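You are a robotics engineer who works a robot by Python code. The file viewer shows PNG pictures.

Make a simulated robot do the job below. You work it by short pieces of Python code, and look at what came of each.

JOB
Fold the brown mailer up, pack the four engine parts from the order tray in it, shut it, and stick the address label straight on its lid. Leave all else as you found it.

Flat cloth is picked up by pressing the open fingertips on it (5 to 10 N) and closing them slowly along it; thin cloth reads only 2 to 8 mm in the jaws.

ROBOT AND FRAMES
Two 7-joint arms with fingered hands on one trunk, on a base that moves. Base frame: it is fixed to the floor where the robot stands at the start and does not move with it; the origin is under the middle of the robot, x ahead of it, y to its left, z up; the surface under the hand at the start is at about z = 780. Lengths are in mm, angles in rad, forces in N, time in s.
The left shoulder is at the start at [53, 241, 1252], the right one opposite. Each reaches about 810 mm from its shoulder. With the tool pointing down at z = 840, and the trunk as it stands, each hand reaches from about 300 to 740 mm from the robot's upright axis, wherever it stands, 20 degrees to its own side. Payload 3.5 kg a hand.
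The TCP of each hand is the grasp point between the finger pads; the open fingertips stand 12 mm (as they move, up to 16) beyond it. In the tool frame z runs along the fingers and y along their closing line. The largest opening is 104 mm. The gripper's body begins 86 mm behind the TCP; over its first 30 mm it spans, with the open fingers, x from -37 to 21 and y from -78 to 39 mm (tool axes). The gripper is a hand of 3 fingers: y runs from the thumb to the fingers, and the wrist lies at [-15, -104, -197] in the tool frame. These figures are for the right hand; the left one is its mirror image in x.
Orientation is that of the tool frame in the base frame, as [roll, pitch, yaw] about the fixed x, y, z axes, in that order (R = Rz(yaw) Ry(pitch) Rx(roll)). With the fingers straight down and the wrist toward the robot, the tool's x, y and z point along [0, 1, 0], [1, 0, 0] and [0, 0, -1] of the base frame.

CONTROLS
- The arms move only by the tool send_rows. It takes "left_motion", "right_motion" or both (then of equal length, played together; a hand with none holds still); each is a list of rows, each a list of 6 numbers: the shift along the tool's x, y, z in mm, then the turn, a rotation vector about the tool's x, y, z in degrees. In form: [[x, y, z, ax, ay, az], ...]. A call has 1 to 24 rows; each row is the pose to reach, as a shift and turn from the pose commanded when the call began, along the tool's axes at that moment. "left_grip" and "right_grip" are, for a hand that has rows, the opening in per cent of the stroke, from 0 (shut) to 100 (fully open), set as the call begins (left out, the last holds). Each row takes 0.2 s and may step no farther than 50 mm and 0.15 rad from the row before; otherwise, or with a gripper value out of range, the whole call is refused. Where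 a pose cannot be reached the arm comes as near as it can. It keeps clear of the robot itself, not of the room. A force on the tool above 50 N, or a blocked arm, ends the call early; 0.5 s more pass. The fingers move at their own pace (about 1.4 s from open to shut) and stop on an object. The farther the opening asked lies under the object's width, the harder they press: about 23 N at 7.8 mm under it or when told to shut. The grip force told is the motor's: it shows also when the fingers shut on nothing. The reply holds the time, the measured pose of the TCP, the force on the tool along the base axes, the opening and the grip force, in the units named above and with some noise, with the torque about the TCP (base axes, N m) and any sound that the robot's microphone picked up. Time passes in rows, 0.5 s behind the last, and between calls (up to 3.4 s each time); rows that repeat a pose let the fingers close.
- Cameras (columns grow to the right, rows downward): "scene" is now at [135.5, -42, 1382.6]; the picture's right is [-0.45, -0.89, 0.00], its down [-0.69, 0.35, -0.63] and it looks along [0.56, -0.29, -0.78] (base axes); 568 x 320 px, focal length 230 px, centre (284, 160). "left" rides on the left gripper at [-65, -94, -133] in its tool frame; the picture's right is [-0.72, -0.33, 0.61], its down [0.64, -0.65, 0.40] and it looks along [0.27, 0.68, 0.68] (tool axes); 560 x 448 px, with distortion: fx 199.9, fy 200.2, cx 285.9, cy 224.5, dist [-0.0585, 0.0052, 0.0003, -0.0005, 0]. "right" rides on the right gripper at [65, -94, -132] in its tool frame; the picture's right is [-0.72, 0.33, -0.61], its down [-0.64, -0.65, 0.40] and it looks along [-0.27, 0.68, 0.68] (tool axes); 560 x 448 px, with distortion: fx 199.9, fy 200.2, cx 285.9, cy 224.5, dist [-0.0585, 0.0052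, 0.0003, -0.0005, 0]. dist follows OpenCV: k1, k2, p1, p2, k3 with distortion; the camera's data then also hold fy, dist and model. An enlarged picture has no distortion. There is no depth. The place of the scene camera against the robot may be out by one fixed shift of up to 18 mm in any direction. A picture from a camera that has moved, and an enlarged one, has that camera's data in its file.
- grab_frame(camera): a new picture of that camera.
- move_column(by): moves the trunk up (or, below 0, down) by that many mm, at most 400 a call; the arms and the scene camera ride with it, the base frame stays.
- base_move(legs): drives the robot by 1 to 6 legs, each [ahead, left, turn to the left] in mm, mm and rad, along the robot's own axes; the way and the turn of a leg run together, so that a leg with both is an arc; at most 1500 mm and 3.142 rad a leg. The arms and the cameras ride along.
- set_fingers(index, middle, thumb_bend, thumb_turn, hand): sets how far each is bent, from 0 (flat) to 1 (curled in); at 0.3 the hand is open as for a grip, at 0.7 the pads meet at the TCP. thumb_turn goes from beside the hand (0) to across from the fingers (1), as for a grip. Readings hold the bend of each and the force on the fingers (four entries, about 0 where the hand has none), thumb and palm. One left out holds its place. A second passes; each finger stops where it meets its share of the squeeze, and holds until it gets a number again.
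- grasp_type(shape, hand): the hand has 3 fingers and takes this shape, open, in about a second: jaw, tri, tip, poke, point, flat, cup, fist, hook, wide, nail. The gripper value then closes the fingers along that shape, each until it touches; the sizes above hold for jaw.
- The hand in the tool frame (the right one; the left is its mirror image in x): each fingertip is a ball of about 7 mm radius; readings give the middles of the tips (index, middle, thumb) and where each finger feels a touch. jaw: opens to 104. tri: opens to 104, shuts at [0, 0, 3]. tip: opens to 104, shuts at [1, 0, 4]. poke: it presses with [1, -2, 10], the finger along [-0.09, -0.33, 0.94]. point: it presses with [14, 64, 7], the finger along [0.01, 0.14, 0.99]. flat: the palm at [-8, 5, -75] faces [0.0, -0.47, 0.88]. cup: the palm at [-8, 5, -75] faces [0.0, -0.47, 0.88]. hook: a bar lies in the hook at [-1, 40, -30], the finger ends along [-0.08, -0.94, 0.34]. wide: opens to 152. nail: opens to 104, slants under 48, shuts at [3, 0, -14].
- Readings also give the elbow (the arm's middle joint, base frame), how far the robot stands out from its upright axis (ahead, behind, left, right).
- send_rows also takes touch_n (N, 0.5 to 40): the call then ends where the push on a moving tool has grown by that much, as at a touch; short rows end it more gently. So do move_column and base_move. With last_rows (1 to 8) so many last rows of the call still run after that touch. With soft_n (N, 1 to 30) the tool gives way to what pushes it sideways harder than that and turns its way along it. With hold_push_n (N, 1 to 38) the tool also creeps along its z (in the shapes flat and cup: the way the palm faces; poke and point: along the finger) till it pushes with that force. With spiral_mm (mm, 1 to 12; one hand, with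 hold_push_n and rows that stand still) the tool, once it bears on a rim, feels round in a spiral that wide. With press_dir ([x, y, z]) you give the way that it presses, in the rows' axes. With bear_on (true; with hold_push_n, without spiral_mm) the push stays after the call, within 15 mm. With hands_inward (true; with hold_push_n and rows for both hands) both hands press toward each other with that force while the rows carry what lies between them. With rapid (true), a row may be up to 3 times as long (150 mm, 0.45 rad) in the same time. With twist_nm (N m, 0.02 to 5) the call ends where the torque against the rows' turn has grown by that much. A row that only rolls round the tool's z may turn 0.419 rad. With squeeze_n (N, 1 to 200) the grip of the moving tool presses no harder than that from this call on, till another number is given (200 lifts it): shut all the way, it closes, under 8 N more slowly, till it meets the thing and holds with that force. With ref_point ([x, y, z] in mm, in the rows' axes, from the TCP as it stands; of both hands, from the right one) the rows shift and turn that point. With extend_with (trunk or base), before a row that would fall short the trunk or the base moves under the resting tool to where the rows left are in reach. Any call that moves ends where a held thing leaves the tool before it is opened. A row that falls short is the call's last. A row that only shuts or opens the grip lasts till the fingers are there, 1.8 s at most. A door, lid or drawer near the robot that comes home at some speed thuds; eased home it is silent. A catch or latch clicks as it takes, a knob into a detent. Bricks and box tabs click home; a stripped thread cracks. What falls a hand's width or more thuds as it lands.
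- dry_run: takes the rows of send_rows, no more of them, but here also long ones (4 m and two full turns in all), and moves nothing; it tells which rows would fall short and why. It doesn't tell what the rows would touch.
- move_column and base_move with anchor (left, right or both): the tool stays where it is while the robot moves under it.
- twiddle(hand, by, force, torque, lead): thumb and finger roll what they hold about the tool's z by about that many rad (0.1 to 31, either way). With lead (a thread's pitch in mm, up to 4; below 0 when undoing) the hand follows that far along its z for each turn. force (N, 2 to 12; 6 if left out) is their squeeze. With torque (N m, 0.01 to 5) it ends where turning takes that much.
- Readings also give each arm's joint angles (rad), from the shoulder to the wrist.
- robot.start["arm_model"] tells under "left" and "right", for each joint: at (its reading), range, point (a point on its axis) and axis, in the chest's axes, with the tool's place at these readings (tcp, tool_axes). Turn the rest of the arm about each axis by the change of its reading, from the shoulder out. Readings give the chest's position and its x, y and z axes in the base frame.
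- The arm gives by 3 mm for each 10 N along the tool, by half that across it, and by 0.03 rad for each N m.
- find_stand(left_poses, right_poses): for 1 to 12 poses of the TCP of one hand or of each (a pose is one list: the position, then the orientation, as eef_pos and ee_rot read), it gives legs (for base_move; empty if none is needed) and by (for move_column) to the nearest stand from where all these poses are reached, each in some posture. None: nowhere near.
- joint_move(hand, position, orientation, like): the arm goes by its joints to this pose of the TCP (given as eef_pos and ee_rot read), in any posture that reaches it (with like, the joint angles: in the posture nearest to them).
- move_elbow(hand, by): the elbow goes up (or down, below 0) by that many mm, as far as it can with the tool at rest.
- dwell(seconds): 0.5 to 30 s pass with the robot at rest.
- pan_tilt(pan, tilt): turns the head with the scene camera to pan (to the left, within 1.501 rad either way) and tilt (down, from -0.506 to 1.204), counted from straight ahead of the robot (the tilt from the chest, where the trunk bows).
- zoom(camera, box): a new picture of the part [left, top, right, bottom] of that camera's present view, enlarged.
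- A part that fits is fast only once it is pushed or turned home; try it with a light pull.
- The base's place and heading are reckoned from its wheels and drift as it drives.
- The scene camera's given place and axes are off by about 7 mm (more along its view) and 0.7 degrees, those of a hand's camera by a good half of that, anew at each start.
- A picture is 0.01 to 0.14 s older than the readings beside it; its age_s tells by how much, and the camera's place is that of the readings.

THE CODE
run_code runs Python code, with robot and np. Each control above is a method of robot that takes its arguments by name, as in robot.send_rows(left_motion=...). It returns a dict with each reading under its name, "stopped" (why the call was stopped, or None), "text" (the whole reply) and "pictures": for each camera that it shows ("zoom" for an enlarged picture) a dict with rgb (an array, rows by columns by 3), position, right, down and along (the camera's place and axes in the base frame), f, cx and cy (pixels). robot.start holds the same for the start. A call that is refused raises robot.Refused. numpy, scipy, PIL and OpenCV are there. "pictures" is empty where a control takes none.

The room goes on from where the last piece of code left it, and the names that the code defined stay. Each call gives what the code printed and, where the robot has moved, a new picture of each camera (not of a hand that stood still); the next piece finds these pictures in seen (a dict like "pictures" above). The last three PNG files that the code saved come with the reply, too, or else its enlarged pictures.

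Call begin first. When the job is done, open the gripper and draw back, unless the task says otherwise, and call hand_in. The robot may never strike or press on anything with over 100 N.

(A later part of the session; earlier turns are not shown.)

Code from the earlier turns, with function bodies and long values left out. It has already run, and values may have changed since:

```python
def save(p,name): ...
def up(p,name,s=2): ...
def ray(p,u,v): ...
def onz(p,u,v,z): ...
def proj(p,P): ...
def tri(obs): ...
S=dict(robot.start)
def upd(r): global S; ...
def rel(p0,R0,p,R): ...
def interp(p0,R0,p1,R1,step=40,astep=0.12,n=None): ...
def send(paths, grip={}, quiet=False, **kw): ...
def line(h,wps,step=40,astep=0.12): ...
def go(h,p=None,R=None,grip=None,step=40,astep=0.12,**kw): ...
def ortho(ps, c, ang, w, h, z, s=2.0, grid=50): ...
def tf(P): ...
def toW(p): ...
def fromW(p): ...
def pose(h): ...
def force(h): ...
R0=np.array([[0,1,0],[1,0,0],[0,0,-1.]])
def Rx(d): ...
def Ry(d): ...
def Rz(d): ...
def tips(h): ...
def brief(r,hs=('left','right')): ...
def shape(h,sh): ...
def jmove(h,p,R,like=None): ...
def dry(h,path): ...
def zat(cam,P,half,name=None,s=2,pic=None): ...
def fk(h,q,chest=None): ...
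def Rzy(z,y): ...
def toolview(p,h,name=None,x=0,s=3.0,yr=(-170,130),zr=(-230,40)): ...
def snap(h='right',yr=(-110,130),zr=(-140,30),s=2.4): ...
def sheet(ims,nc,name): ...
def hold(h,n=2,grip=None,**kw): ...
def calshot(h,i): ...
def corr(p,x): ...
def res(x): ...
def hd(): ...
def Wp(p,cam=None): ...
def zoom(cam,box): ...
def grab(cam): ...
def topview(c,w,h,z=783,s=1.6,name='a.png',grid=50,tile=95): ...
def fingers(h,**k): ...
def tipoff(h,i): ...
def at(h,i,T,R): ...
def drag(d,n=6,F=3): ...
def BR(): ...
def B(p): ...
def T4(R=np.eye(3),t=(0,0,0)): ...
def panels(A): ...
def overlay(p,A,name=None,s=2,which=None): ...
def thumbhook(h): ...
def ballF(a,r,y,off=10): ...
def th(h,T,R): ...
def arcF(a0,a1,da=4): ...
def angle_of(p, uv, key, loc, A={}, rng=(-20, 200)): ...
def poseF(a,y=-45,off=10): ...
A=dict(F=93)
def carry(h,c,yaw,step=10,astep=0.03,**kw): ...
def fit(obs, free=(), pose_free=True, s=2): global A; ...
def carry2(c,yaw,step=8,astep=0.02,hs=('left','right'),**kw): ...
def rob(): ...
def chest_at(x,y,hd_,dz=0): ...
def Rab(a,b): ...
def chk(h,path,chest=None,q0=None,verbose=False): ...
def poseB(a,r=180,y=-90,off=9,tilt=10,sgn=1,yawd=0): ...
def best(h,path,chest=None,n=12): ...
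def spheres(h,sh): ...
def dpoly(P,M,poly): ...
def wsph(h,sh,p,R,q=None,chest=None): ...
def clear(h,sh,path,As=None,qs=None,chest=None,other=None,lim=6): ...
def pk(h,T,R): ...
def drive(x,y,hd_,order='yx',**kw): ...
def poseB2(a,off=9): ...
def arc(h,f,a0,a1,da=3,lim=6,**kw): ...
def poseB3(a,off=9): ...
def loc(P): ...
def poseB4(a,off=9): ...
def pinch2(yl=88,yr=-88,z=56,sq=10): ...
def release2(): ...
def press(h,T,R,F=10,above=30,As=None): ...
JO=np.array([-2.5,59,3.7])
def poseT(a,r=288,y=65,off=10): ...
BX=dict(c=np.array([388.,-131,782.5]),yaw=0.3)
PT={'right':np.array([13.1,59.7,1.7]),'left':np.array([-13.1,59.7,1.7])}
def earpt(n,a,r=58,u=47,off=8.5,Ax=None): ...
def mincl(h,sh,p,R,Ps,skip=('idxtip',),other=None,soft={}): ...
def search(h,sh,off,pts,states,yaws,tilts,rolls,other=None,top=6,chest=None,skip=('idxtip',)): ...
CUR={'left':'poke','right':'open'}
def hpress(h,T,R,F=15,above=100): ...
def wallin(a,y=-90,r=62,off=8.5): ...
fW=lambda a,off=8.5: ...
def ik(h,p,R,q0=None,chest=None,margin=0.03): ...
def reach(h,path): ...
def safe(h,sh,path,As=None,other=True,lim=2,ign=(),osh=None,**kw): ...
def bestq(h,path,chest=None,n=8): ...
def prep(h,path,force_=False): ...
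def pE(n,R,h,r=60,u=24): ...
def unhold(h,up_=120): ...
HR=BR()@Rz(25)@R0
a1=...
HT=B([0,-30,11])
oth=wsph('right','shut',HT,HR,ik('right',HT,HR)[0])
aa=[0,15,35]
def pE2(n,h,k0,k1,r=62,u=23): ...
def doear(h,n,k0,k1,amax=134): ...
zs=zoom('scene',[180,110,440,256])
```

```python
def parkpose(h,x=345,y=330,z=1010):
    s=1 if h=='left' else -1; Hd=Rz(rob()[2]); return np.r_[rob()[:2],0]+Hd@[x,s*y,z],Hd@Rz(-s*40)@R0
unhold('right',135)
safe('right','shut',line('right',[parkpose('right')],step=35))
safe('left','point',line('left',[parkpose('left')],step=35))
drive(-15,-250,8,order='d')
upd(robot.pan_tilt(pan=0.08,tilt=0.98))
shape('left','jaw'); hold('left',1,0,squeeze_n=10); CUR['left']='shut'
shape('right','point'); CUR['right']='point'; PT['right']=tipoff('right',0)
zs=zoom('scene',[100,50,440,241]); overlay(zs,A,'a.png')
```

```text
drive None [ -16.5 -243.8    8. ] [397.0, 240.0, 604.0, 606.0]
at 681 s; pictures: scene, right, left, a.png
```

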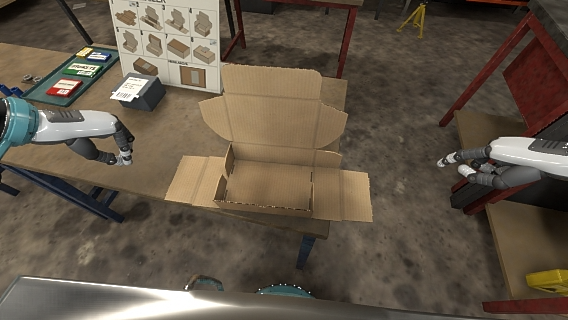

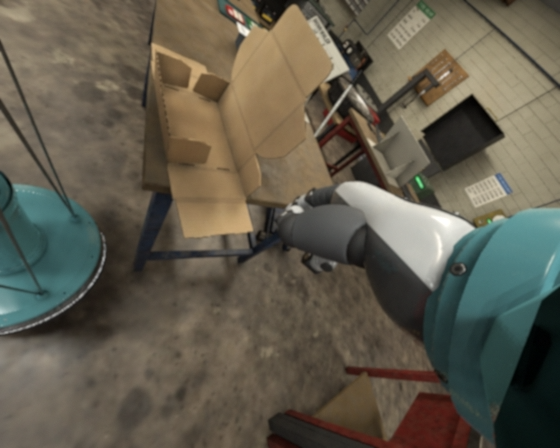

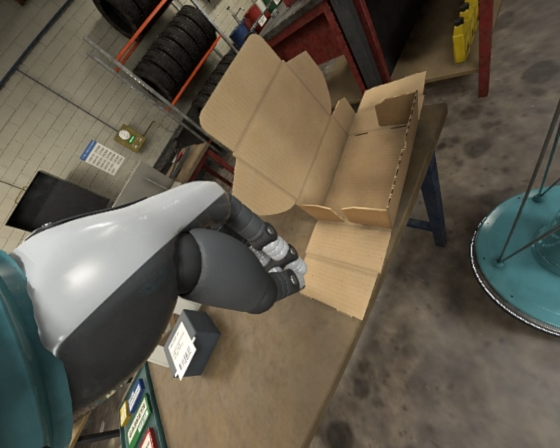

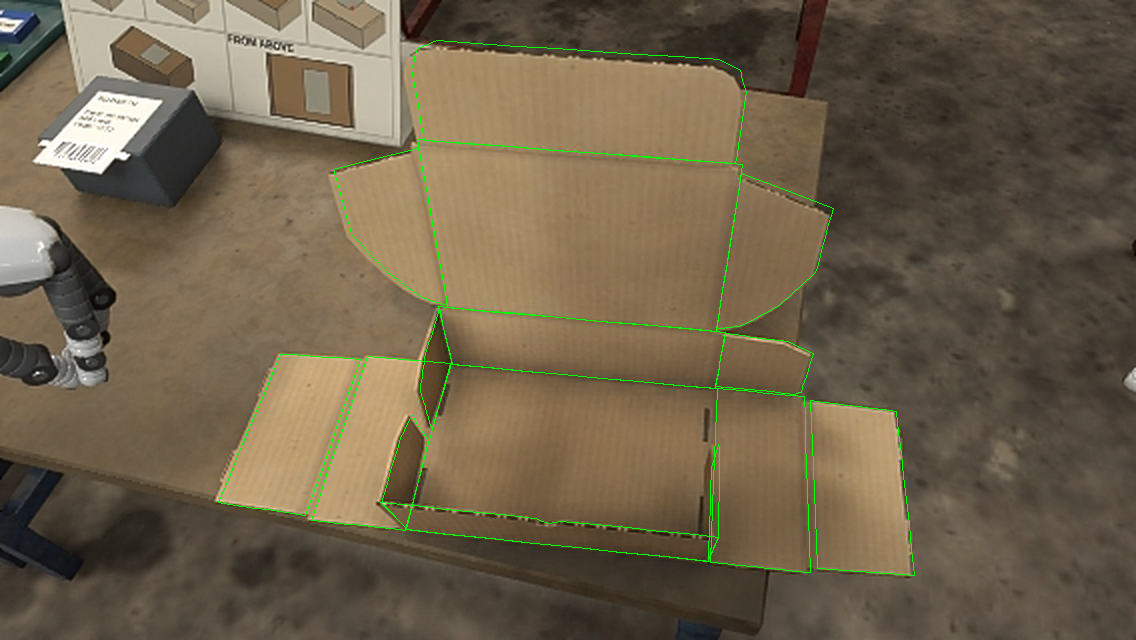

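```python
A.update(B=84,Lid=-2)
HR=BR()@Rz(-30)@R0
prep('left',[(B([-50,230,200]),HR),(B([-3,30,125]),HR),(B([-3,30,11]),HR)])
hpress('left',B([-3,30,0]),HR,16,above=125)
print(doear('right','BR',(92,-18,0),(80,-12,0)))
zs=zoom('scene',[180,110,440,256]); overlay(zs,A,'a.png')
```

```text
posture 0.0 0.21 [0.21, 1.4, -0.32, 2.3, 1.14, -0.91, 0.28] -> [0.54, 0.58, -1.06, 1.81, 0.35, -0.97, 0.55]
t=683.0 stop=None
  left: p=[326.8 100.1 982.2] z=[0.0, 0.0, -1.0] y=[0.92, -0.4, 0.0] F=[ 0.1 -1.2  0.8] w=0.2 gf=9.9 ff=[0.1, 0.1, 0.0, 0.0, 0.0, 0.1] 
hold left [-2.5 29.9 11.4] [-2.8  3.3 16. ] [0.0, 0.0, 0.0, 0.0, 23.5, 0.1]
{'idx/BR': (1.0, 0), 'idxtip/BR': (2.2, 9)}
posture 23.1 0.17 [0.93, 0.65, -0.74, 0.83, 1.91, -1.5, -1.71] -> [0.62, 0.47, -0.82, 1.32, 1.45, -0.93, -1.13]
Traceback (most recent call last):
  File "code75", line 6, in <module>
    print(doear('right','BR',(92,-18,0),(80,-12,0)))
          ~~~~~^^^^^^^^^^^^^^^^^^^^^^^^^^^^^^^^^^^^
  File "code73", line 13, in doear
    prep(h,[pre,(p,R)]+[f(a) for a in(45,90,135)])
    ~~~~^^^^^^^^^^^^^^^^^^^^^^^^^^^^^^^^^^^^^^^^^^
  File "code66", line 13, in prep
    if w>3: raise Exception('no posture')
            ^^^^^^^^^^^^^^^^^^^^^^^^^^^^^
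Exception: no posture
at 689 s; pictures: scene, left
```

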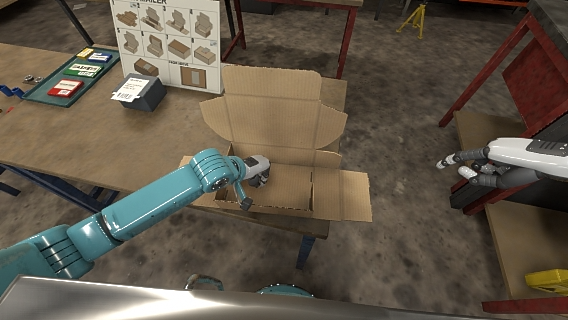

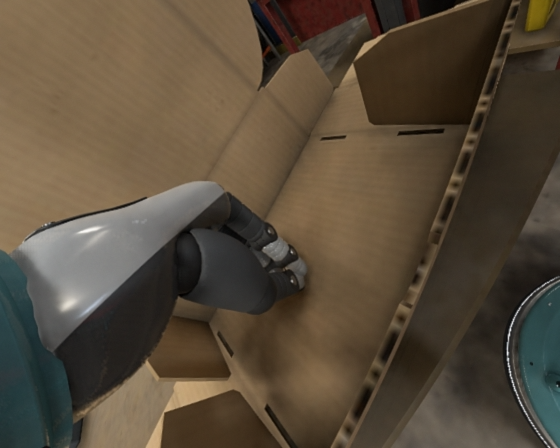

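```python
unhold('left',40)
r=upd(robot.move_column(by=-80,anchor='both')); print(r['stopped'],toW(S['chest position']))
hpress('left',B([-3,30,0]),HR,16,above=40)
print(doear('right','BR',(92,-18,0),(80,-12,0)))
zs=zoom('scene',[160,90,460,259]); overlay(zs,A,'a.png')
```

```text
None [  37.9 -237.8 1179.4]
hold left [-3.2 28.8 11.9] [-4.3  3.5 16.8] [0.0, 0.0, 0.0, 0.1, 23.7, 0.0]
{'idx/BR': (1.0, 0), 'idxtip/BR': (2.2, 9)}
posture 0.0 0.65 [1.31, 0.97, -1.35, 1.22, -0.76, 1.27, 1.55] -> [1.12, 0.77, -1.43, 1.68, -1.45, 0.61, 2.35]
t=700.2 stop=None
  right: p=[ 525.6 -446.4  893.1] z=[-0.04, 0.3, -0.95] y=[-0.14, 0.94, 0.31] F=[-0.6 -0.9 -0.7] w=0.1 gf=0.1 ff=[0.0, 0.0, 0.0, 0.0, 0.0, 0.1] 
12 None F [0.7 0.  0.6] [0.5, 0.0, 0.0, 0.0, 0.1, 0.0] err [ 0.1 -0.3 -0.3] other [-3.3  1.5 15.1]  []
25 None F [ 1.  -0.5 -0.5] [0.9, 0.0, 0.0, 0.0, 0.0, 0.0] err [ 1.5 -2.1  1.4] other [-1.9  1.1 16.8]  []
45 None F [0.9 0.2 0.1] [1.1, 0.1, 0.0, 0.1, 0.0, 0.0] err [-3.2  2.  -2.9] other [-2.6  1.  16.5]  []
75 None F [ 0.3 -0.9  0.7] [0.8, 0.0, 0.0, 0.0, 0.0, 0.0] err [ 1.7 -1.1  1.5] other [-3.5  1.3 17.1]  []
105 None F [ 0.3 -0.2  0.2] [1.0, 0.0, 0.1, 0.0, 0.1, 0.0] err [-0.3  0.9 -0.6] other [-2.9  1.1 15.8]  []
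122 None F [-1.1 -1.8  0.2] [1.0, 0.1, 0.0, 0.0, 0.0, 0.0] err [ 0.5 -0.5 -1.9] other [-2.6  1.  15.8]  []
134 None F [-0.1 -1.   0.1] [1.2, 0.0, 0.0, 0.0, 0.1, 0.1] err [-0.6  0.8  1.8] other [-2.8  1.7 16.2]  []
70 None F [0.9 0.2 0.2] [0.0, 0.0, 0.0, 0.0, 0.0, 0.1] err [ 0.6  0.2 -0.8] other [-2.8  1.5 15.9]  []
True
at 720 s; pictures: scene, right, a.png
```

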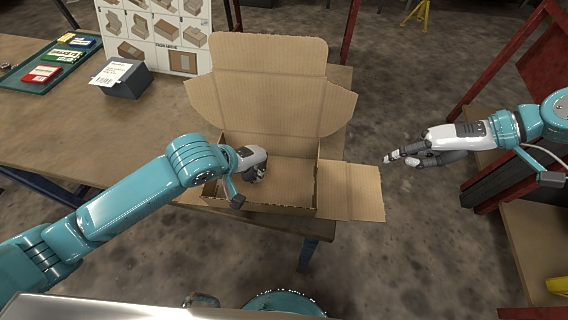

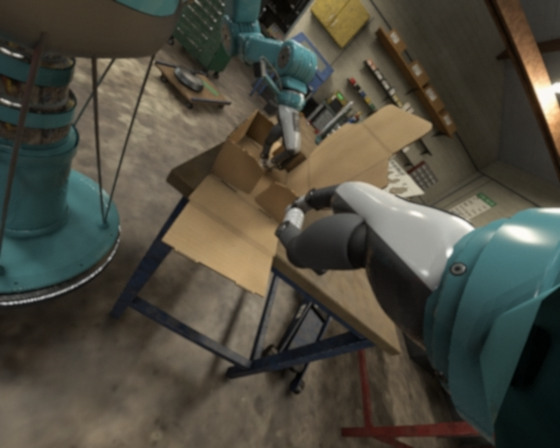

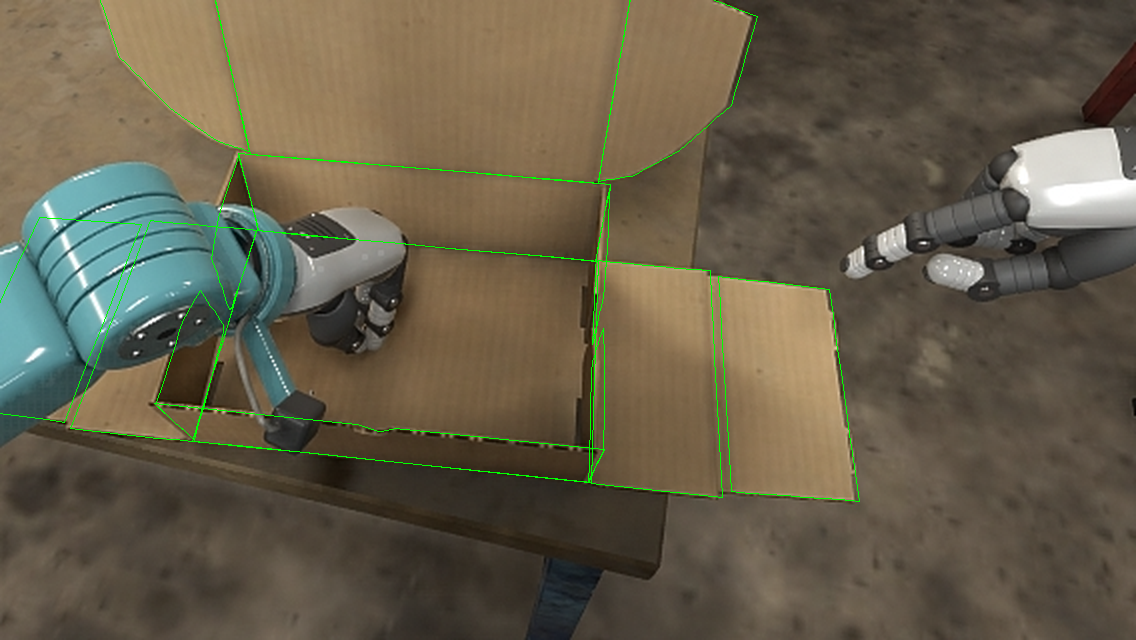

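```python
A.update(BR=92,FR=92)
shape('right','flat'); CUR['right']='flat'; FTs={'right':tipoff('right',1)}
def sidept(sd,a,r,x=0,off=8.5):
    s=1 if sd=='L' else -1; t=np.radians(a)
    return B(np.array([x,s*125,0])+r*np.array([0,s*np.cos(t),np.sin(t)])-off*np.array([0,-s*np.sin(t),np.cos(t)]))
def fS(a,off=8.5):
    el=np.radians(np.interp(a,[0,30,90],[10,5,-15])); yw=np.radians(20)
    ax=np.array([np.sin(yw)*np.cos(el),np.cos(yw)*np.cos(el),np.sin(el)])
    R=BR()@Rab(ax,[0,0,1]); return sidept('R',a,120,x=5,off=off)-R@FTs['right'],R
aa=list(range(0,91,15)); oth=wsph('left','shut',*pose('left'),S['left_joint angles'])
print(clear('right','flat',[fS(a) for a in aa],[{**A,'SR':a} for a in aa],other=oth,lim=8))
p,R=fS(0,22); pre=(p+BR()@[-30,-110,130],R)
prep('right',[pre,(p+BR()@[-20,-80,0],R),(p,R)]+[fS(a) for a in(30,60,90)])
safe('right','flat',line('right',[(p+BR()@[-20,-80,0],R),(p,R)],step=20))
for a0,a1 in((0,15),(15,35),(35,60),(60,78)):
    if not arc('right',fS,a0,a1,3,lim=4): break
zs=zoom('scene',[240,110,440,223]); overlay(zs,{**A,'SR':a1},'a.png')
```

```text
{'idx/IR': (2.4, 0), 'idxtip/IR': (0.7, 0), 'mid/IR': (-3.1, 0), 'midtip/IR': (-4.6, 0)}
posture 19.4 0.17 [0.28, 1.09, -0.84, 1.15, 0.02, 1.41, 0.75] -> [0.82, 1.19, -1.34, 2.03, -0.5, 0.25, 1.38]
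Traceback (most recent call last):
  File "code77", line 14, in <module>
    prep('right',[pre,(p+BR()@[-20,-80,0],R),(p,R)]+[fS(a) for a in(30,60,90)])
    ~~~~^^^^^^^^^^^^^^^^^^^^^^^^^^^^^^^^^^^^^^^^^^^^^^^^^^^^^^^^^^^^^^^^^^^^^^^
  File "code66", line 13, in prep
    if w>3: raise Exception('no posture')
            ^^^^^^^^^^^^^^^^^^^^^^^^^^^^^
Exception: no posture
at 721 s; pictures: scene
```

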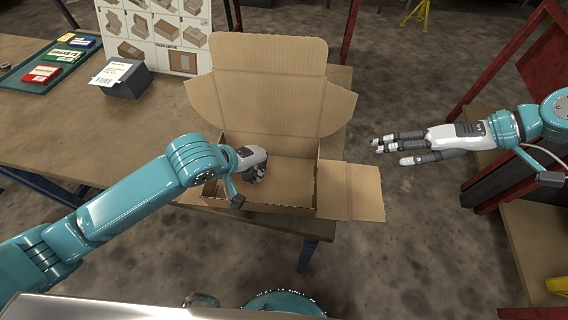

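```python
def fS(a,off=8.5):
    el=np.radians(np.interp(a,[0,30,90],[8,4,-15])); yw=np.radians(np.interp(a,[0,90],[42,22]))
    ax=np.array([np.sin(yw)*np.cos(el),np.cos(yw)*np.cos(el),np.sin(el)])
    R=BR()@Rab(ax,[0,0,1]); return sidept('R',a,120,x=5,off=off)-R@FTs['right'],R
print(FTs,clear('right','flat',[fS(a) for a in aa],[{**A,'SR':a} for a in aa],other=oth,lim=8))
p,R=fS(0,24); pre=(p+BR()@[-20,-110,130],R)
prep('right',[pre,(p+BR()@[-20,-75,0],R),(p,R)]+[fS(a) for a in(30,60,90)])
safe('right','flat',line('right',[(p+BR()@[-20,-75,0],R),(p,R)],step=20))
for a0,a1 in((0,15),(15,35),(35,60),(60,78)):
    if not arc('right',fS,a0,a1,3,lim=4): break
zs=zoom('scene',[240,110,440,223]); overlay(zs,{**A,'SR':a1},'a.png')
```

```text
{'right': array([-11.1,  98.8, -11.8])} {'idx/IR': (0.8, 2), 'idxtip/IR': (-2.8, 3), 'mid/IR': (-3.4, 0), 'midtip/IR': (-4.6, 0)}
posture 0.0 0.45 [0.07, 1.28, -0.95, 1.56, 0.59, 1.07, 0.25] -> [0.92, 1.2, -1.48, 2.06, -0.23, 0.18, 1.13]
t=723.9 stop=None
  right: p=[ 389.2 -508.7  800.7] z=[0.48, 0.67, -0.57] y=[0.33, 0.46, 0.82] F=[1.  0.1 0.9] w=96.2 gf=0.0 ff=[0.1, 0.1, 0.1, 0.0, 0.0, 0.0] 
15 None F [ 0.   0.2 -1. ] [0.0, 1.1, 0.0, 0.0, 0.0, 0.1] err [ 0.5 -2.   1.1] other [-3.3  1.7 15.2]  []
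35 None F [ 0.8 -0.6 -0.4] [0.1, 1.1, 0.0, 0.0, 0.1, 0.0] err [-0.7  0.7 -0.9] other [-2.6  1.5 15.7]  []
60 None F [-1.3 -1.8  0.3] [0.9, 0.1, 0.0, 0.0, 0.1, 0.0] err [ 1.3 -2.4 -0.9] other [-2.   1.1 15.6]  []
78 None F [ 0.6 -1.1 -0.3] [0.1, 0.9, 0.1, 0.0, 0.1, 0.0] err [-0.5  2.7  0.9] other [-2.   1.2 15.5]  []
at 736 s; pictures: scene, right, a.png
```

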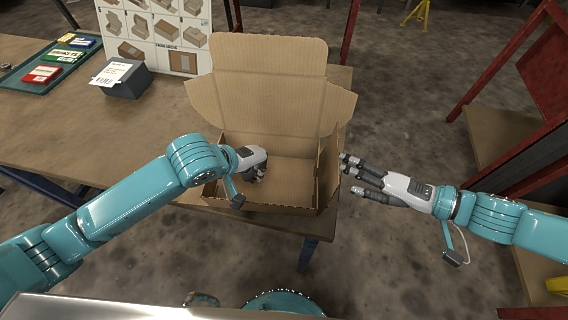

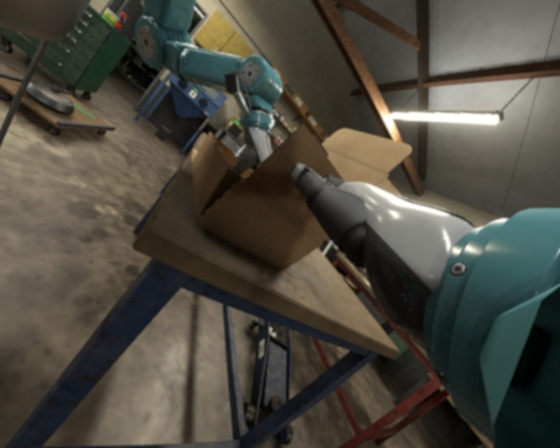

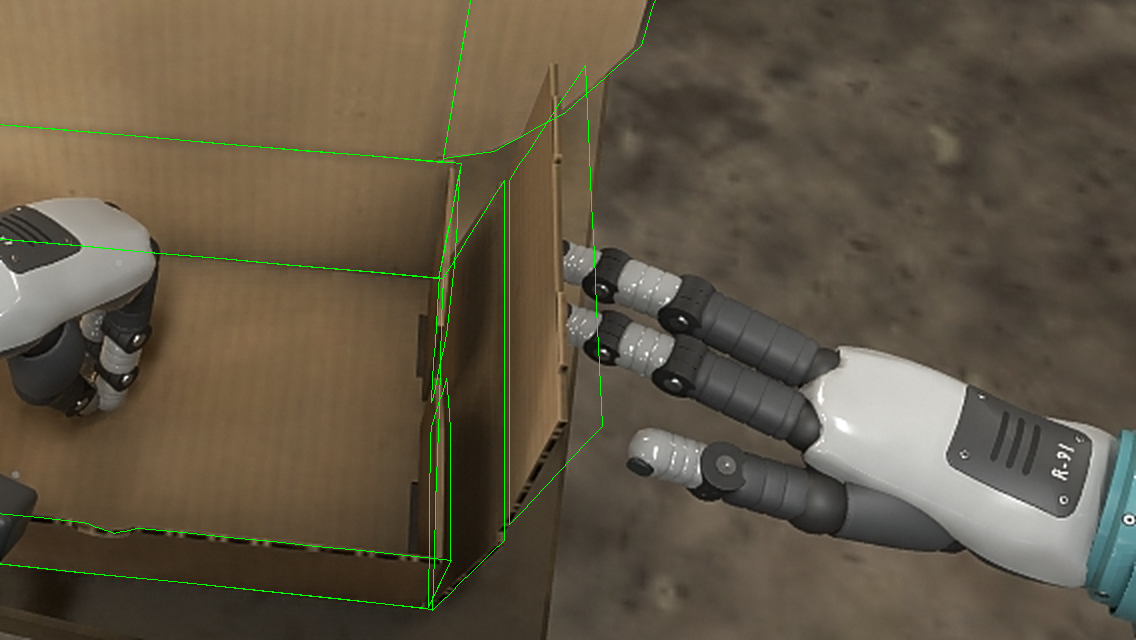

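```python
def innerpt(sd,phi,r,x=0,off=8.5,S_=90):
    s=1 if sd=='L' else -1; M=panels({**A,'S'+sd:S_,'I'+sd:phi})['I'+sd][0]
    return (M@[x,s*r,-off,1])[:3]
def fI(phi,off=8.5):
    el=np.radians(np.interp(phi,[0,100],[-15,-38])); yw=np.radians(np.interp(phi,[0,100],[22,12]))
    ax=np.array([np.sin(yw)*np.cos(el),np.cos(yw)*np.cos(el),np.sin(el)])
    R=BR()@Rab(ax,[0,0,1]); return innerpt('R',phi,np.interp(phi,[0,60],[38,50]),x=8,off=off)-R@FTs['right'],R
aa=list(range(0,111,15))
print(clear('right','flat',[fI(a) for a in aa],[{**A,'SR':90,'IR':a} for a in aa],other=oth,lim=8))
ok=arc('right',fS,78,88,3,lim=5)
for a0,a1 in((5,30),(30,60),(60,90)):
    if not ok: break
    ok=arc('right',fI,a0,a1,5,lim=6)
zs=zoom('scene',[240,110,440,223]); overlay(zs,{**A,'SR':90,'IR':a1},'a.png'); zat('left',B([0,-120,70]),110,'b.png')
```

```text
{'idx/IR': (6.4, 0), 'idxtip/IR': (1.4, 0), 'mid/IR': (5.8, 0), 'midtip/IR': (-1.0, 0)}
88 None F [ 0.5 -1.5  0.3] [0.0, 0.6, 0.1, 0.0, 0.1, 0.1] err [-0.1 -0.5  0.6] other [-1.8  1.3 15.6]  []
30 None F [ 0.1 -1.6  0.6] [0.0, 1.5, 0.0, 0.1, 0.0, 0.0] err [-1.3 -1.3  0.2] other [-1.9  1.8 16.3]  []
60 None F [-0.3 -2.2  2. ] [0.0, 2.2, 0.0, 0.0, 0.0, 0.0] err [2.2 1.2 1.4] other [-2.7  0.1 16.1]  []
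90 None F [1.5 1.5 2.7] [0.1, 2.3, 0.0, 0.0, 0.0, 0.0] err [-1.2 -1.2 -1.6] other [-2.3  1.8 15.9]  []
at 743 s; pictures: scene, right, a.png, b.png
```

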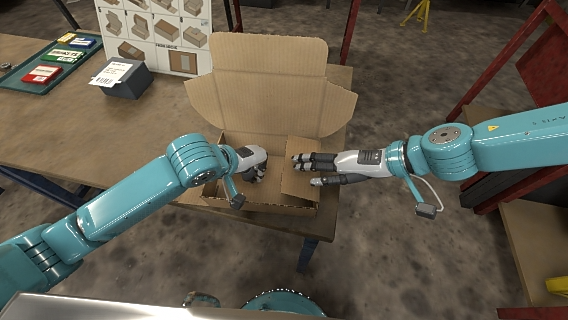

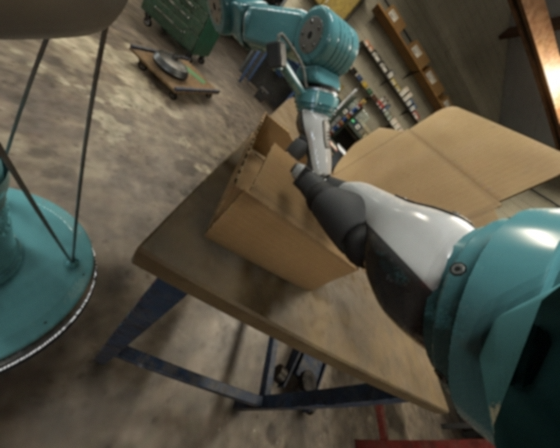

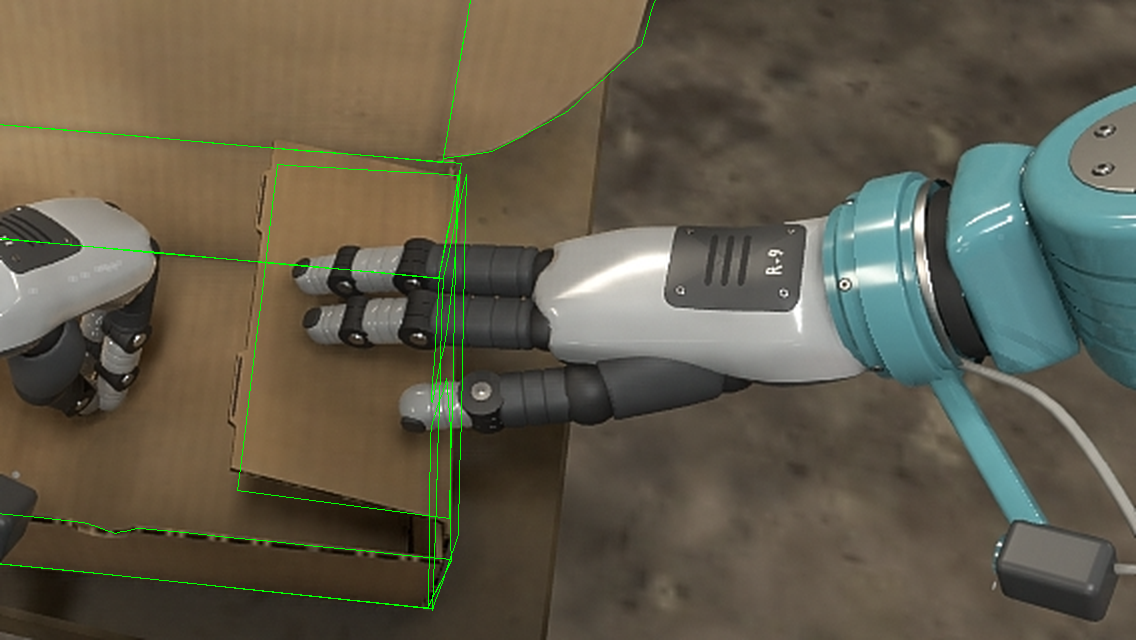

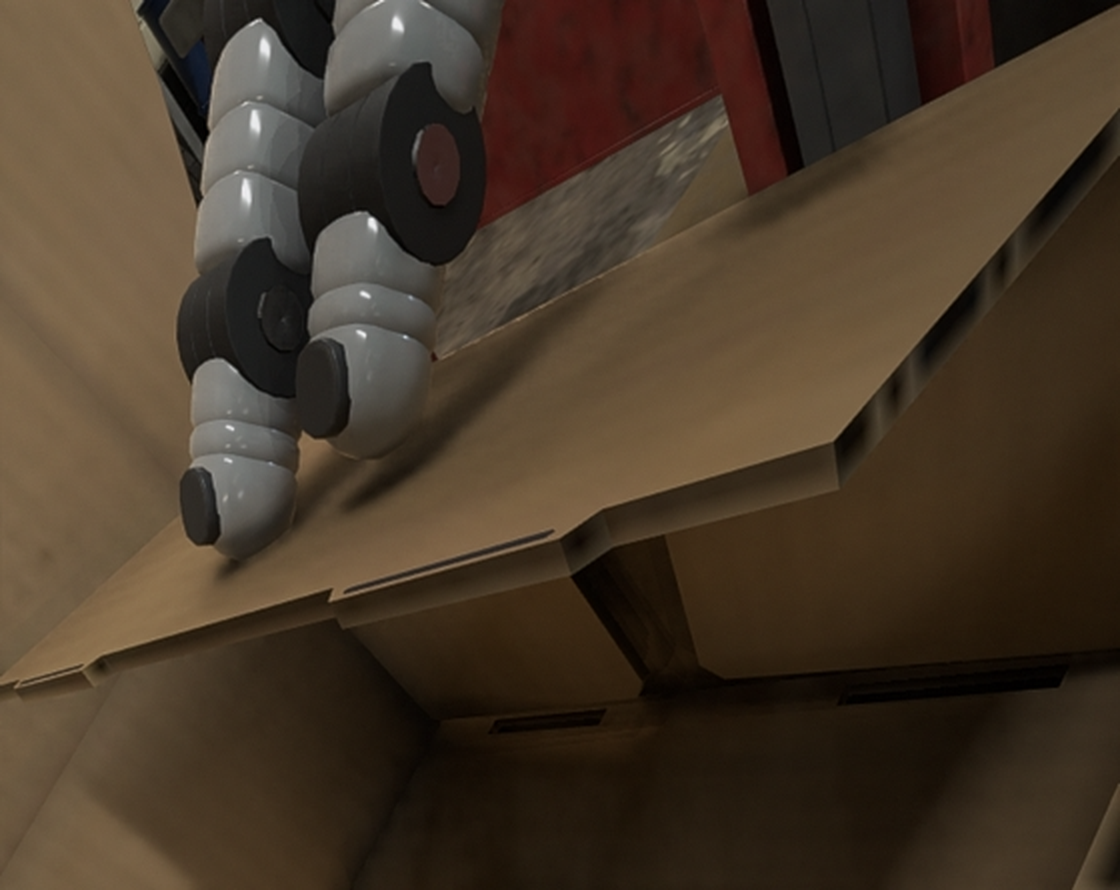

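```python
print(S['time'],BX,A,loc(tips('right')[1]),loc(pose('left')[0]))
def fI(phi,off=8.5):
    el=np.radians(np.interp(phi,[0,100,125],[-15,-38,-55])); yw=np.radians(np.interp(phi,[0,100],[22,12]))
    ax=np.array([np.sin(yw)*np.cos(el),np.cos(yw)*np.cos(el),np.sin(el)])
    R=BR()@Rab(ax,[0,1,1]); return innerpt('R',phi,np.interp(phi,[0,60],[38,50]),x=8,off=off)-R@FTs['right'],R
aa=[90,100,110,120]
print(clear('right','flat',[fI(a) for a in aa],[{**A,'SR':90,'IR':a} for a in aa],other=oth,lim=8),chk('right',[fI(a) for a in aa])[:2])
ok=True
for a0,a1 in((90,105),(105,120)):
    if not ok: break
    ok=arc('right',fI,a0,a1,4,lim=7)
zs=zoom('scene',[240,110,440,223]); overlay(zs,{**A,'SR':90,'IR':a1},'a.png'); zat('left',B([0,-120,50]),110,'b.png')
```

```text
743.1 {'c': array([ 401.3, -123.7,  782.5]), 'yaw': 6.296750296170131} {'F': 83, 'B': 84, 'Lid': -2, 'T': 0, 'FR': 92, 'FL': 91, 'BL': 91, 'BR': 92} [  7.4 -65.3  99.4] [-2.8 28.7 11.8]
{'idx/IR': (6.7, 3), 'idxtip/IR': (5.3, 1), 'midtip/IR': (4.6, 0), 'mid/IR': (7.7, 3)} (np.float64(0.2), np.float64(0.09))
105 None F [ 0.2 -0.7  1.9] [0.0, 1.6, 0.0, 0.0, 0.0, 0.1] err [-2.   1.2 -0.8] other [-1.2  1.4 15.1]  []
120 None F [-0.9  0.7  1.7] [0.1, 2.0, 0.1, 0.0, 0.0, 0.1] err [ 1.8 -0.5  1.1] other [-1.   1.7 15. ]  []
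at 749 s; pictures: scene, right, a.png, b.png
```

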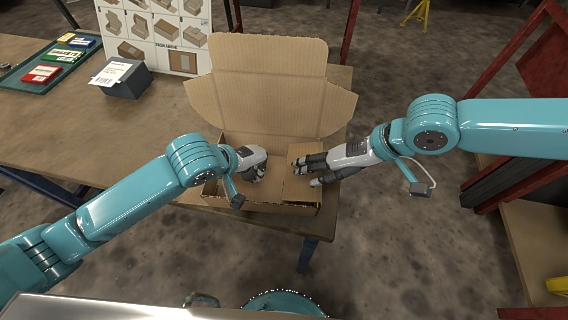

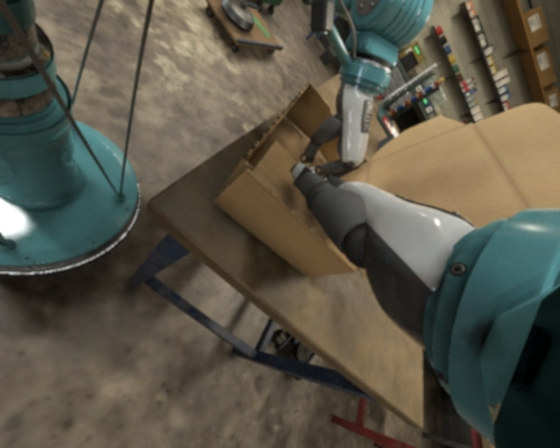

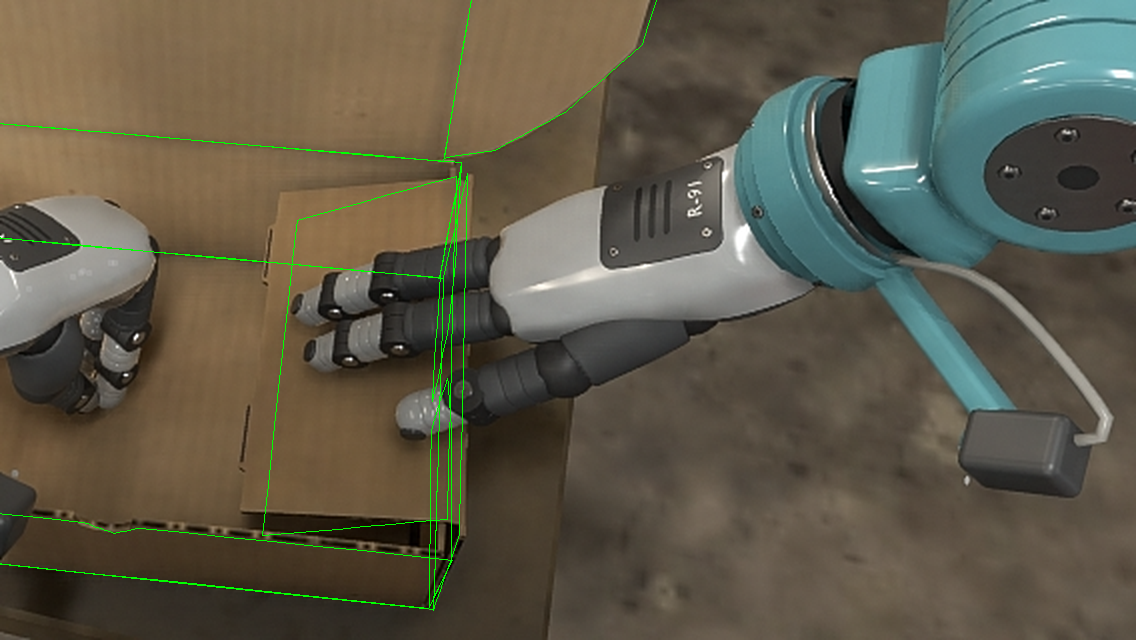

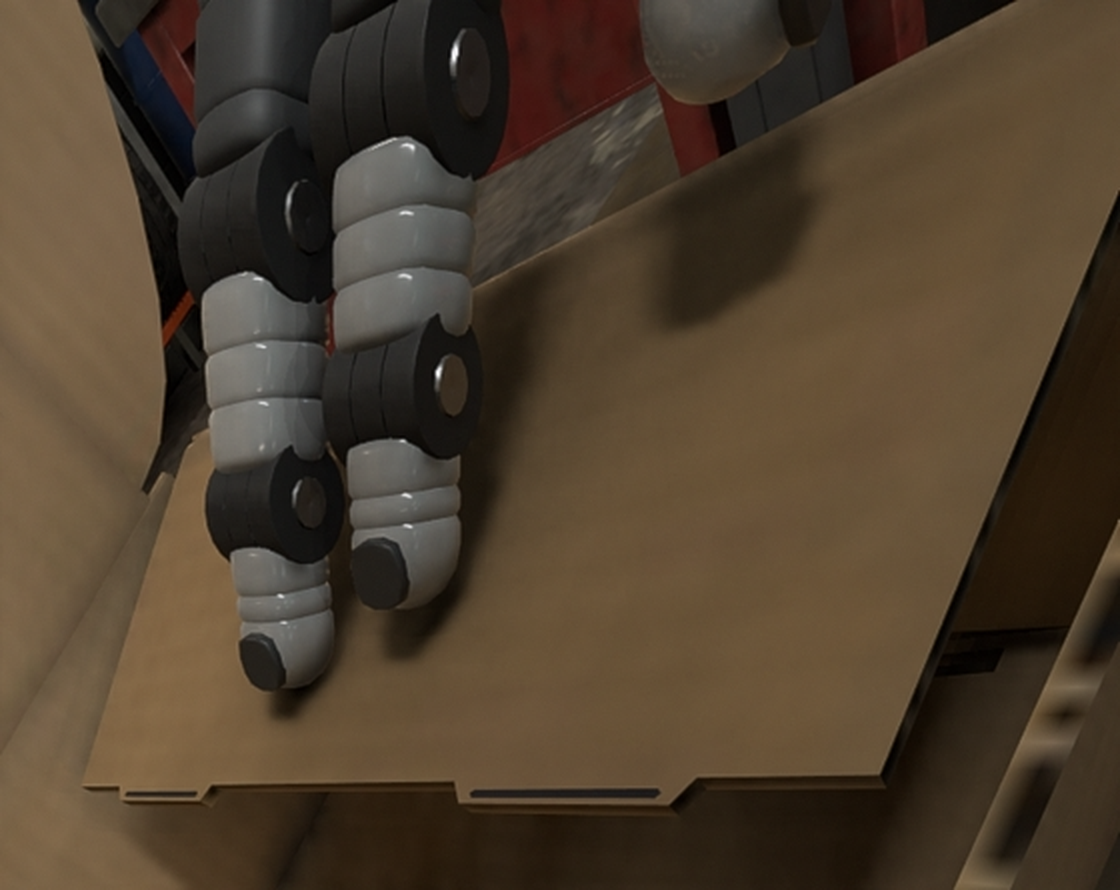

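```python
arc('right',fI,120,5,6); arc('right',fS,88,50,4)
p,R=pose('right'); go('right',p+BR()@[-10,-60,10],R,step=20,quiet=True)
zs=zoom('scene',[240,110,440,223]); overlay(zs,{**A,'SR':55,'IR':40},'a.png'); zr=grab('right'); overlay(zr,{**A,'SR':55,'IR':40},'b.png')
```

```text
5 None F [ 0.3 -0.5  0.9] [0.1, 0.0, 0.0, 0.0, 0.0, 0.0] err [-0.   0.3 -0.7] other [-1.1  1.5 15.2]  []
50 None F [-0.4  0.4 -0.2] [0.1, 0.0, 0.0, 0.1, 0.0, 0.0] err [1.  0.  0.2] other [-1.2  0.9 15. ]  []
at 758 s; pictures: scene, right, a.png, b.png
```

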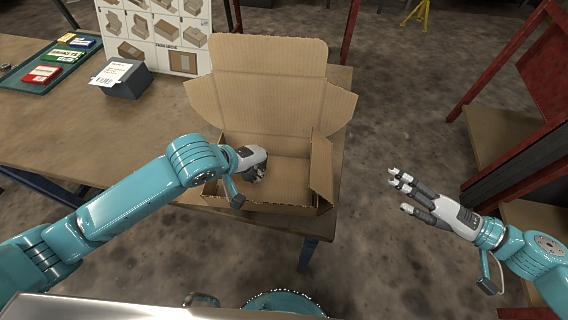

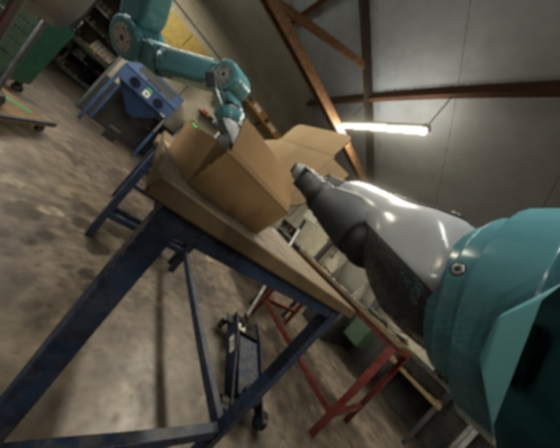

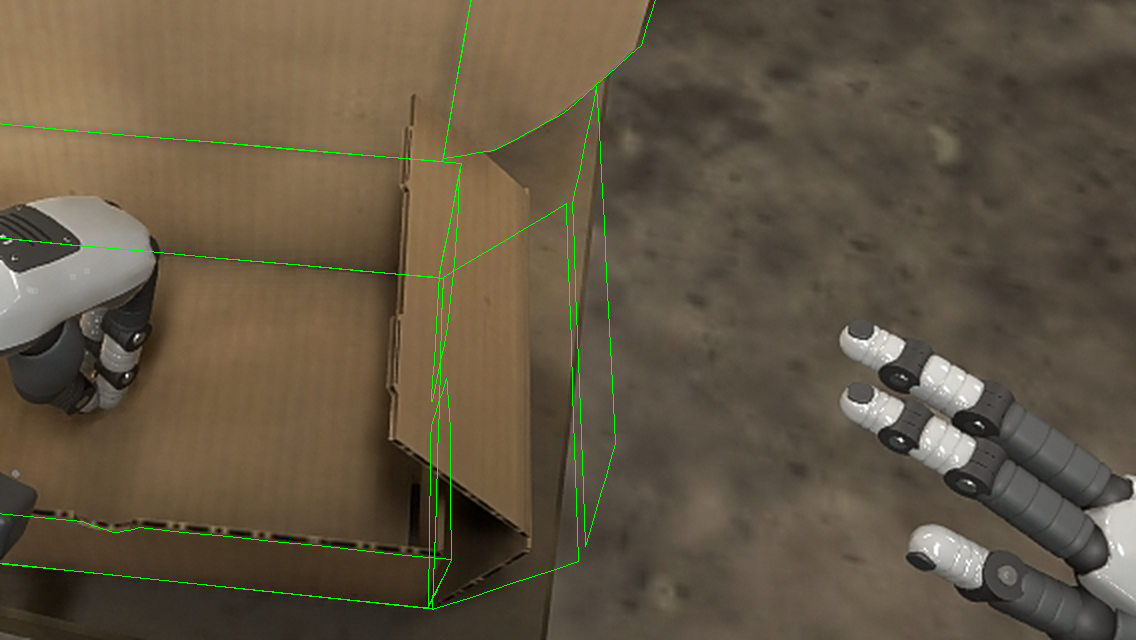

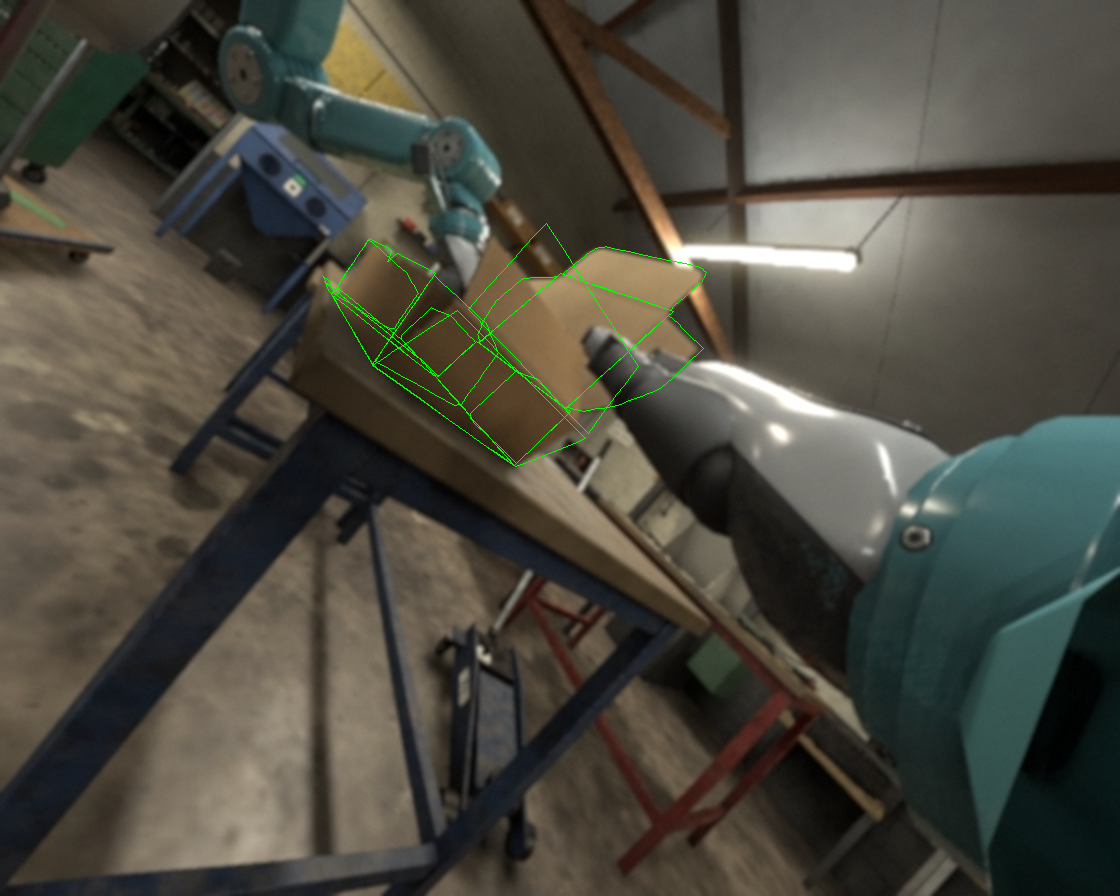

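```python
A.update(SR=70,IR=60)
fit([(zs,'SR',(-82.5,-79.3),(529,549)),(zs,'SR',(82.5,-79.3),(528,190)),(zs,'IR',(-76,-76.6),(392,439)),(zs,'IR',(76,-76.6),(414,95))],['SR','IR'],pose_free=False)
shape('right','jaw'); hold('right',1,100,squeeze_n=14); CUR['right']='open'
def RJ(sd,tl=-5): return BR()@Rz(90 if sd=='R' else -90)@Ry(tl)@R0
def mkJ(sd,S0,I0):
    JOh=JO*[1 if sd=='R' else -1,1,1]
    def st(t): return (np.interp(t,[0,25],[S0,90]),np.interp(t,[0,25,100],[I0,max(I0+5,70),122]))
    def f(t,off=8):
        s_,i_=st(t); R=RJ(sd,np.interp(t,[0,100],[-15,-3])); return innerpt(sd,i_,52,x=0,off=off,S_=s_)-R@JOh,R
    return f,st
fJ,st=mkJ('R',A['SR'],A['IR']); tt=list(range(0,101,20))
print(clear('right','open',[fJ(t) for t in tt],[{**A,'SR':st(t)[0],'IR':st(t)[1]} for t in tt],other=oth,lim=8))
p,R=fJ(0,20); pre=(p+BR()@[-20,-110,60],R)
prep('right',[pre,(p,R),fJ(50),fJ(100),(B([0,-122,28]),RJ('R',0))])
safe('right','open',line('right',[(p,R)],step=20))
for a0,a1 in((0,25),(25,60),(60,100)):
    if not arc('right',fJ,a0,a1,6,lim=7): break
zs=zoom('scene',[240,110,440,223]); overlay(zs,{**A,'SR':90,'IR':122},'a.png'); zat('left',B([0,-120,50]),110,'b.png')
```

```text
fit [ 401.3 -123.7  782.5] 6.3 {'SR': 70.2, 'IR': 64.9} res [ 1.1 -0.9 -0.2 -1.6  0.7  0.6 -0.7 -0.5]
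{'idx/IR': (2.9, 5), 'idxtip/IR': (0.4, 5), 'mid/IR': (6.1, 0), 'midtip/IR': (-0.1, 0)}
posture 0.0 0.54 [0.69, 1.14, -0.48, 1.97, 2.01, -1.27, -1.0] -> [1.02, 0.62, -1.2, 1.79, 1.34, -1.05, -0.58]
t=761.8 stop=None
  right: p=[ 410.9 -420.9  960.7] z=[-0.03, 0.25, -0.97] y=[-0.1, 0.96, 0.26] F=[-0.8 -0.1  0. ] w=97.7 gf=0.0 ff=[0.0, 0.1, 0.0, 0.1, 0.0, 0.0] 
25 None F [-0.2 -1.4  1.1] [0.0, 0.5, 0.0, 0.0, 0.1, 0.1] err [0.  0.1 2.7] other [-0.4  1.6 14.9]  []
60 None F [-0.6 -0.3  1.4] [0.0, 1.2, 0.1, 0.0, 0.1, 0.0] err [ 0.2 -1.2 -1.1] other [-0.9  0.6 15.3]  []
100 None F [0.7 0.6 2. ] [0.5, 1.4, 0.1, 0.1, 0.0, 0.0] err [-0.4  1.   2. ] other [-1.9  2.  14.1]  []
at 774 s; pictures: scene, right, a.png, b.png
```

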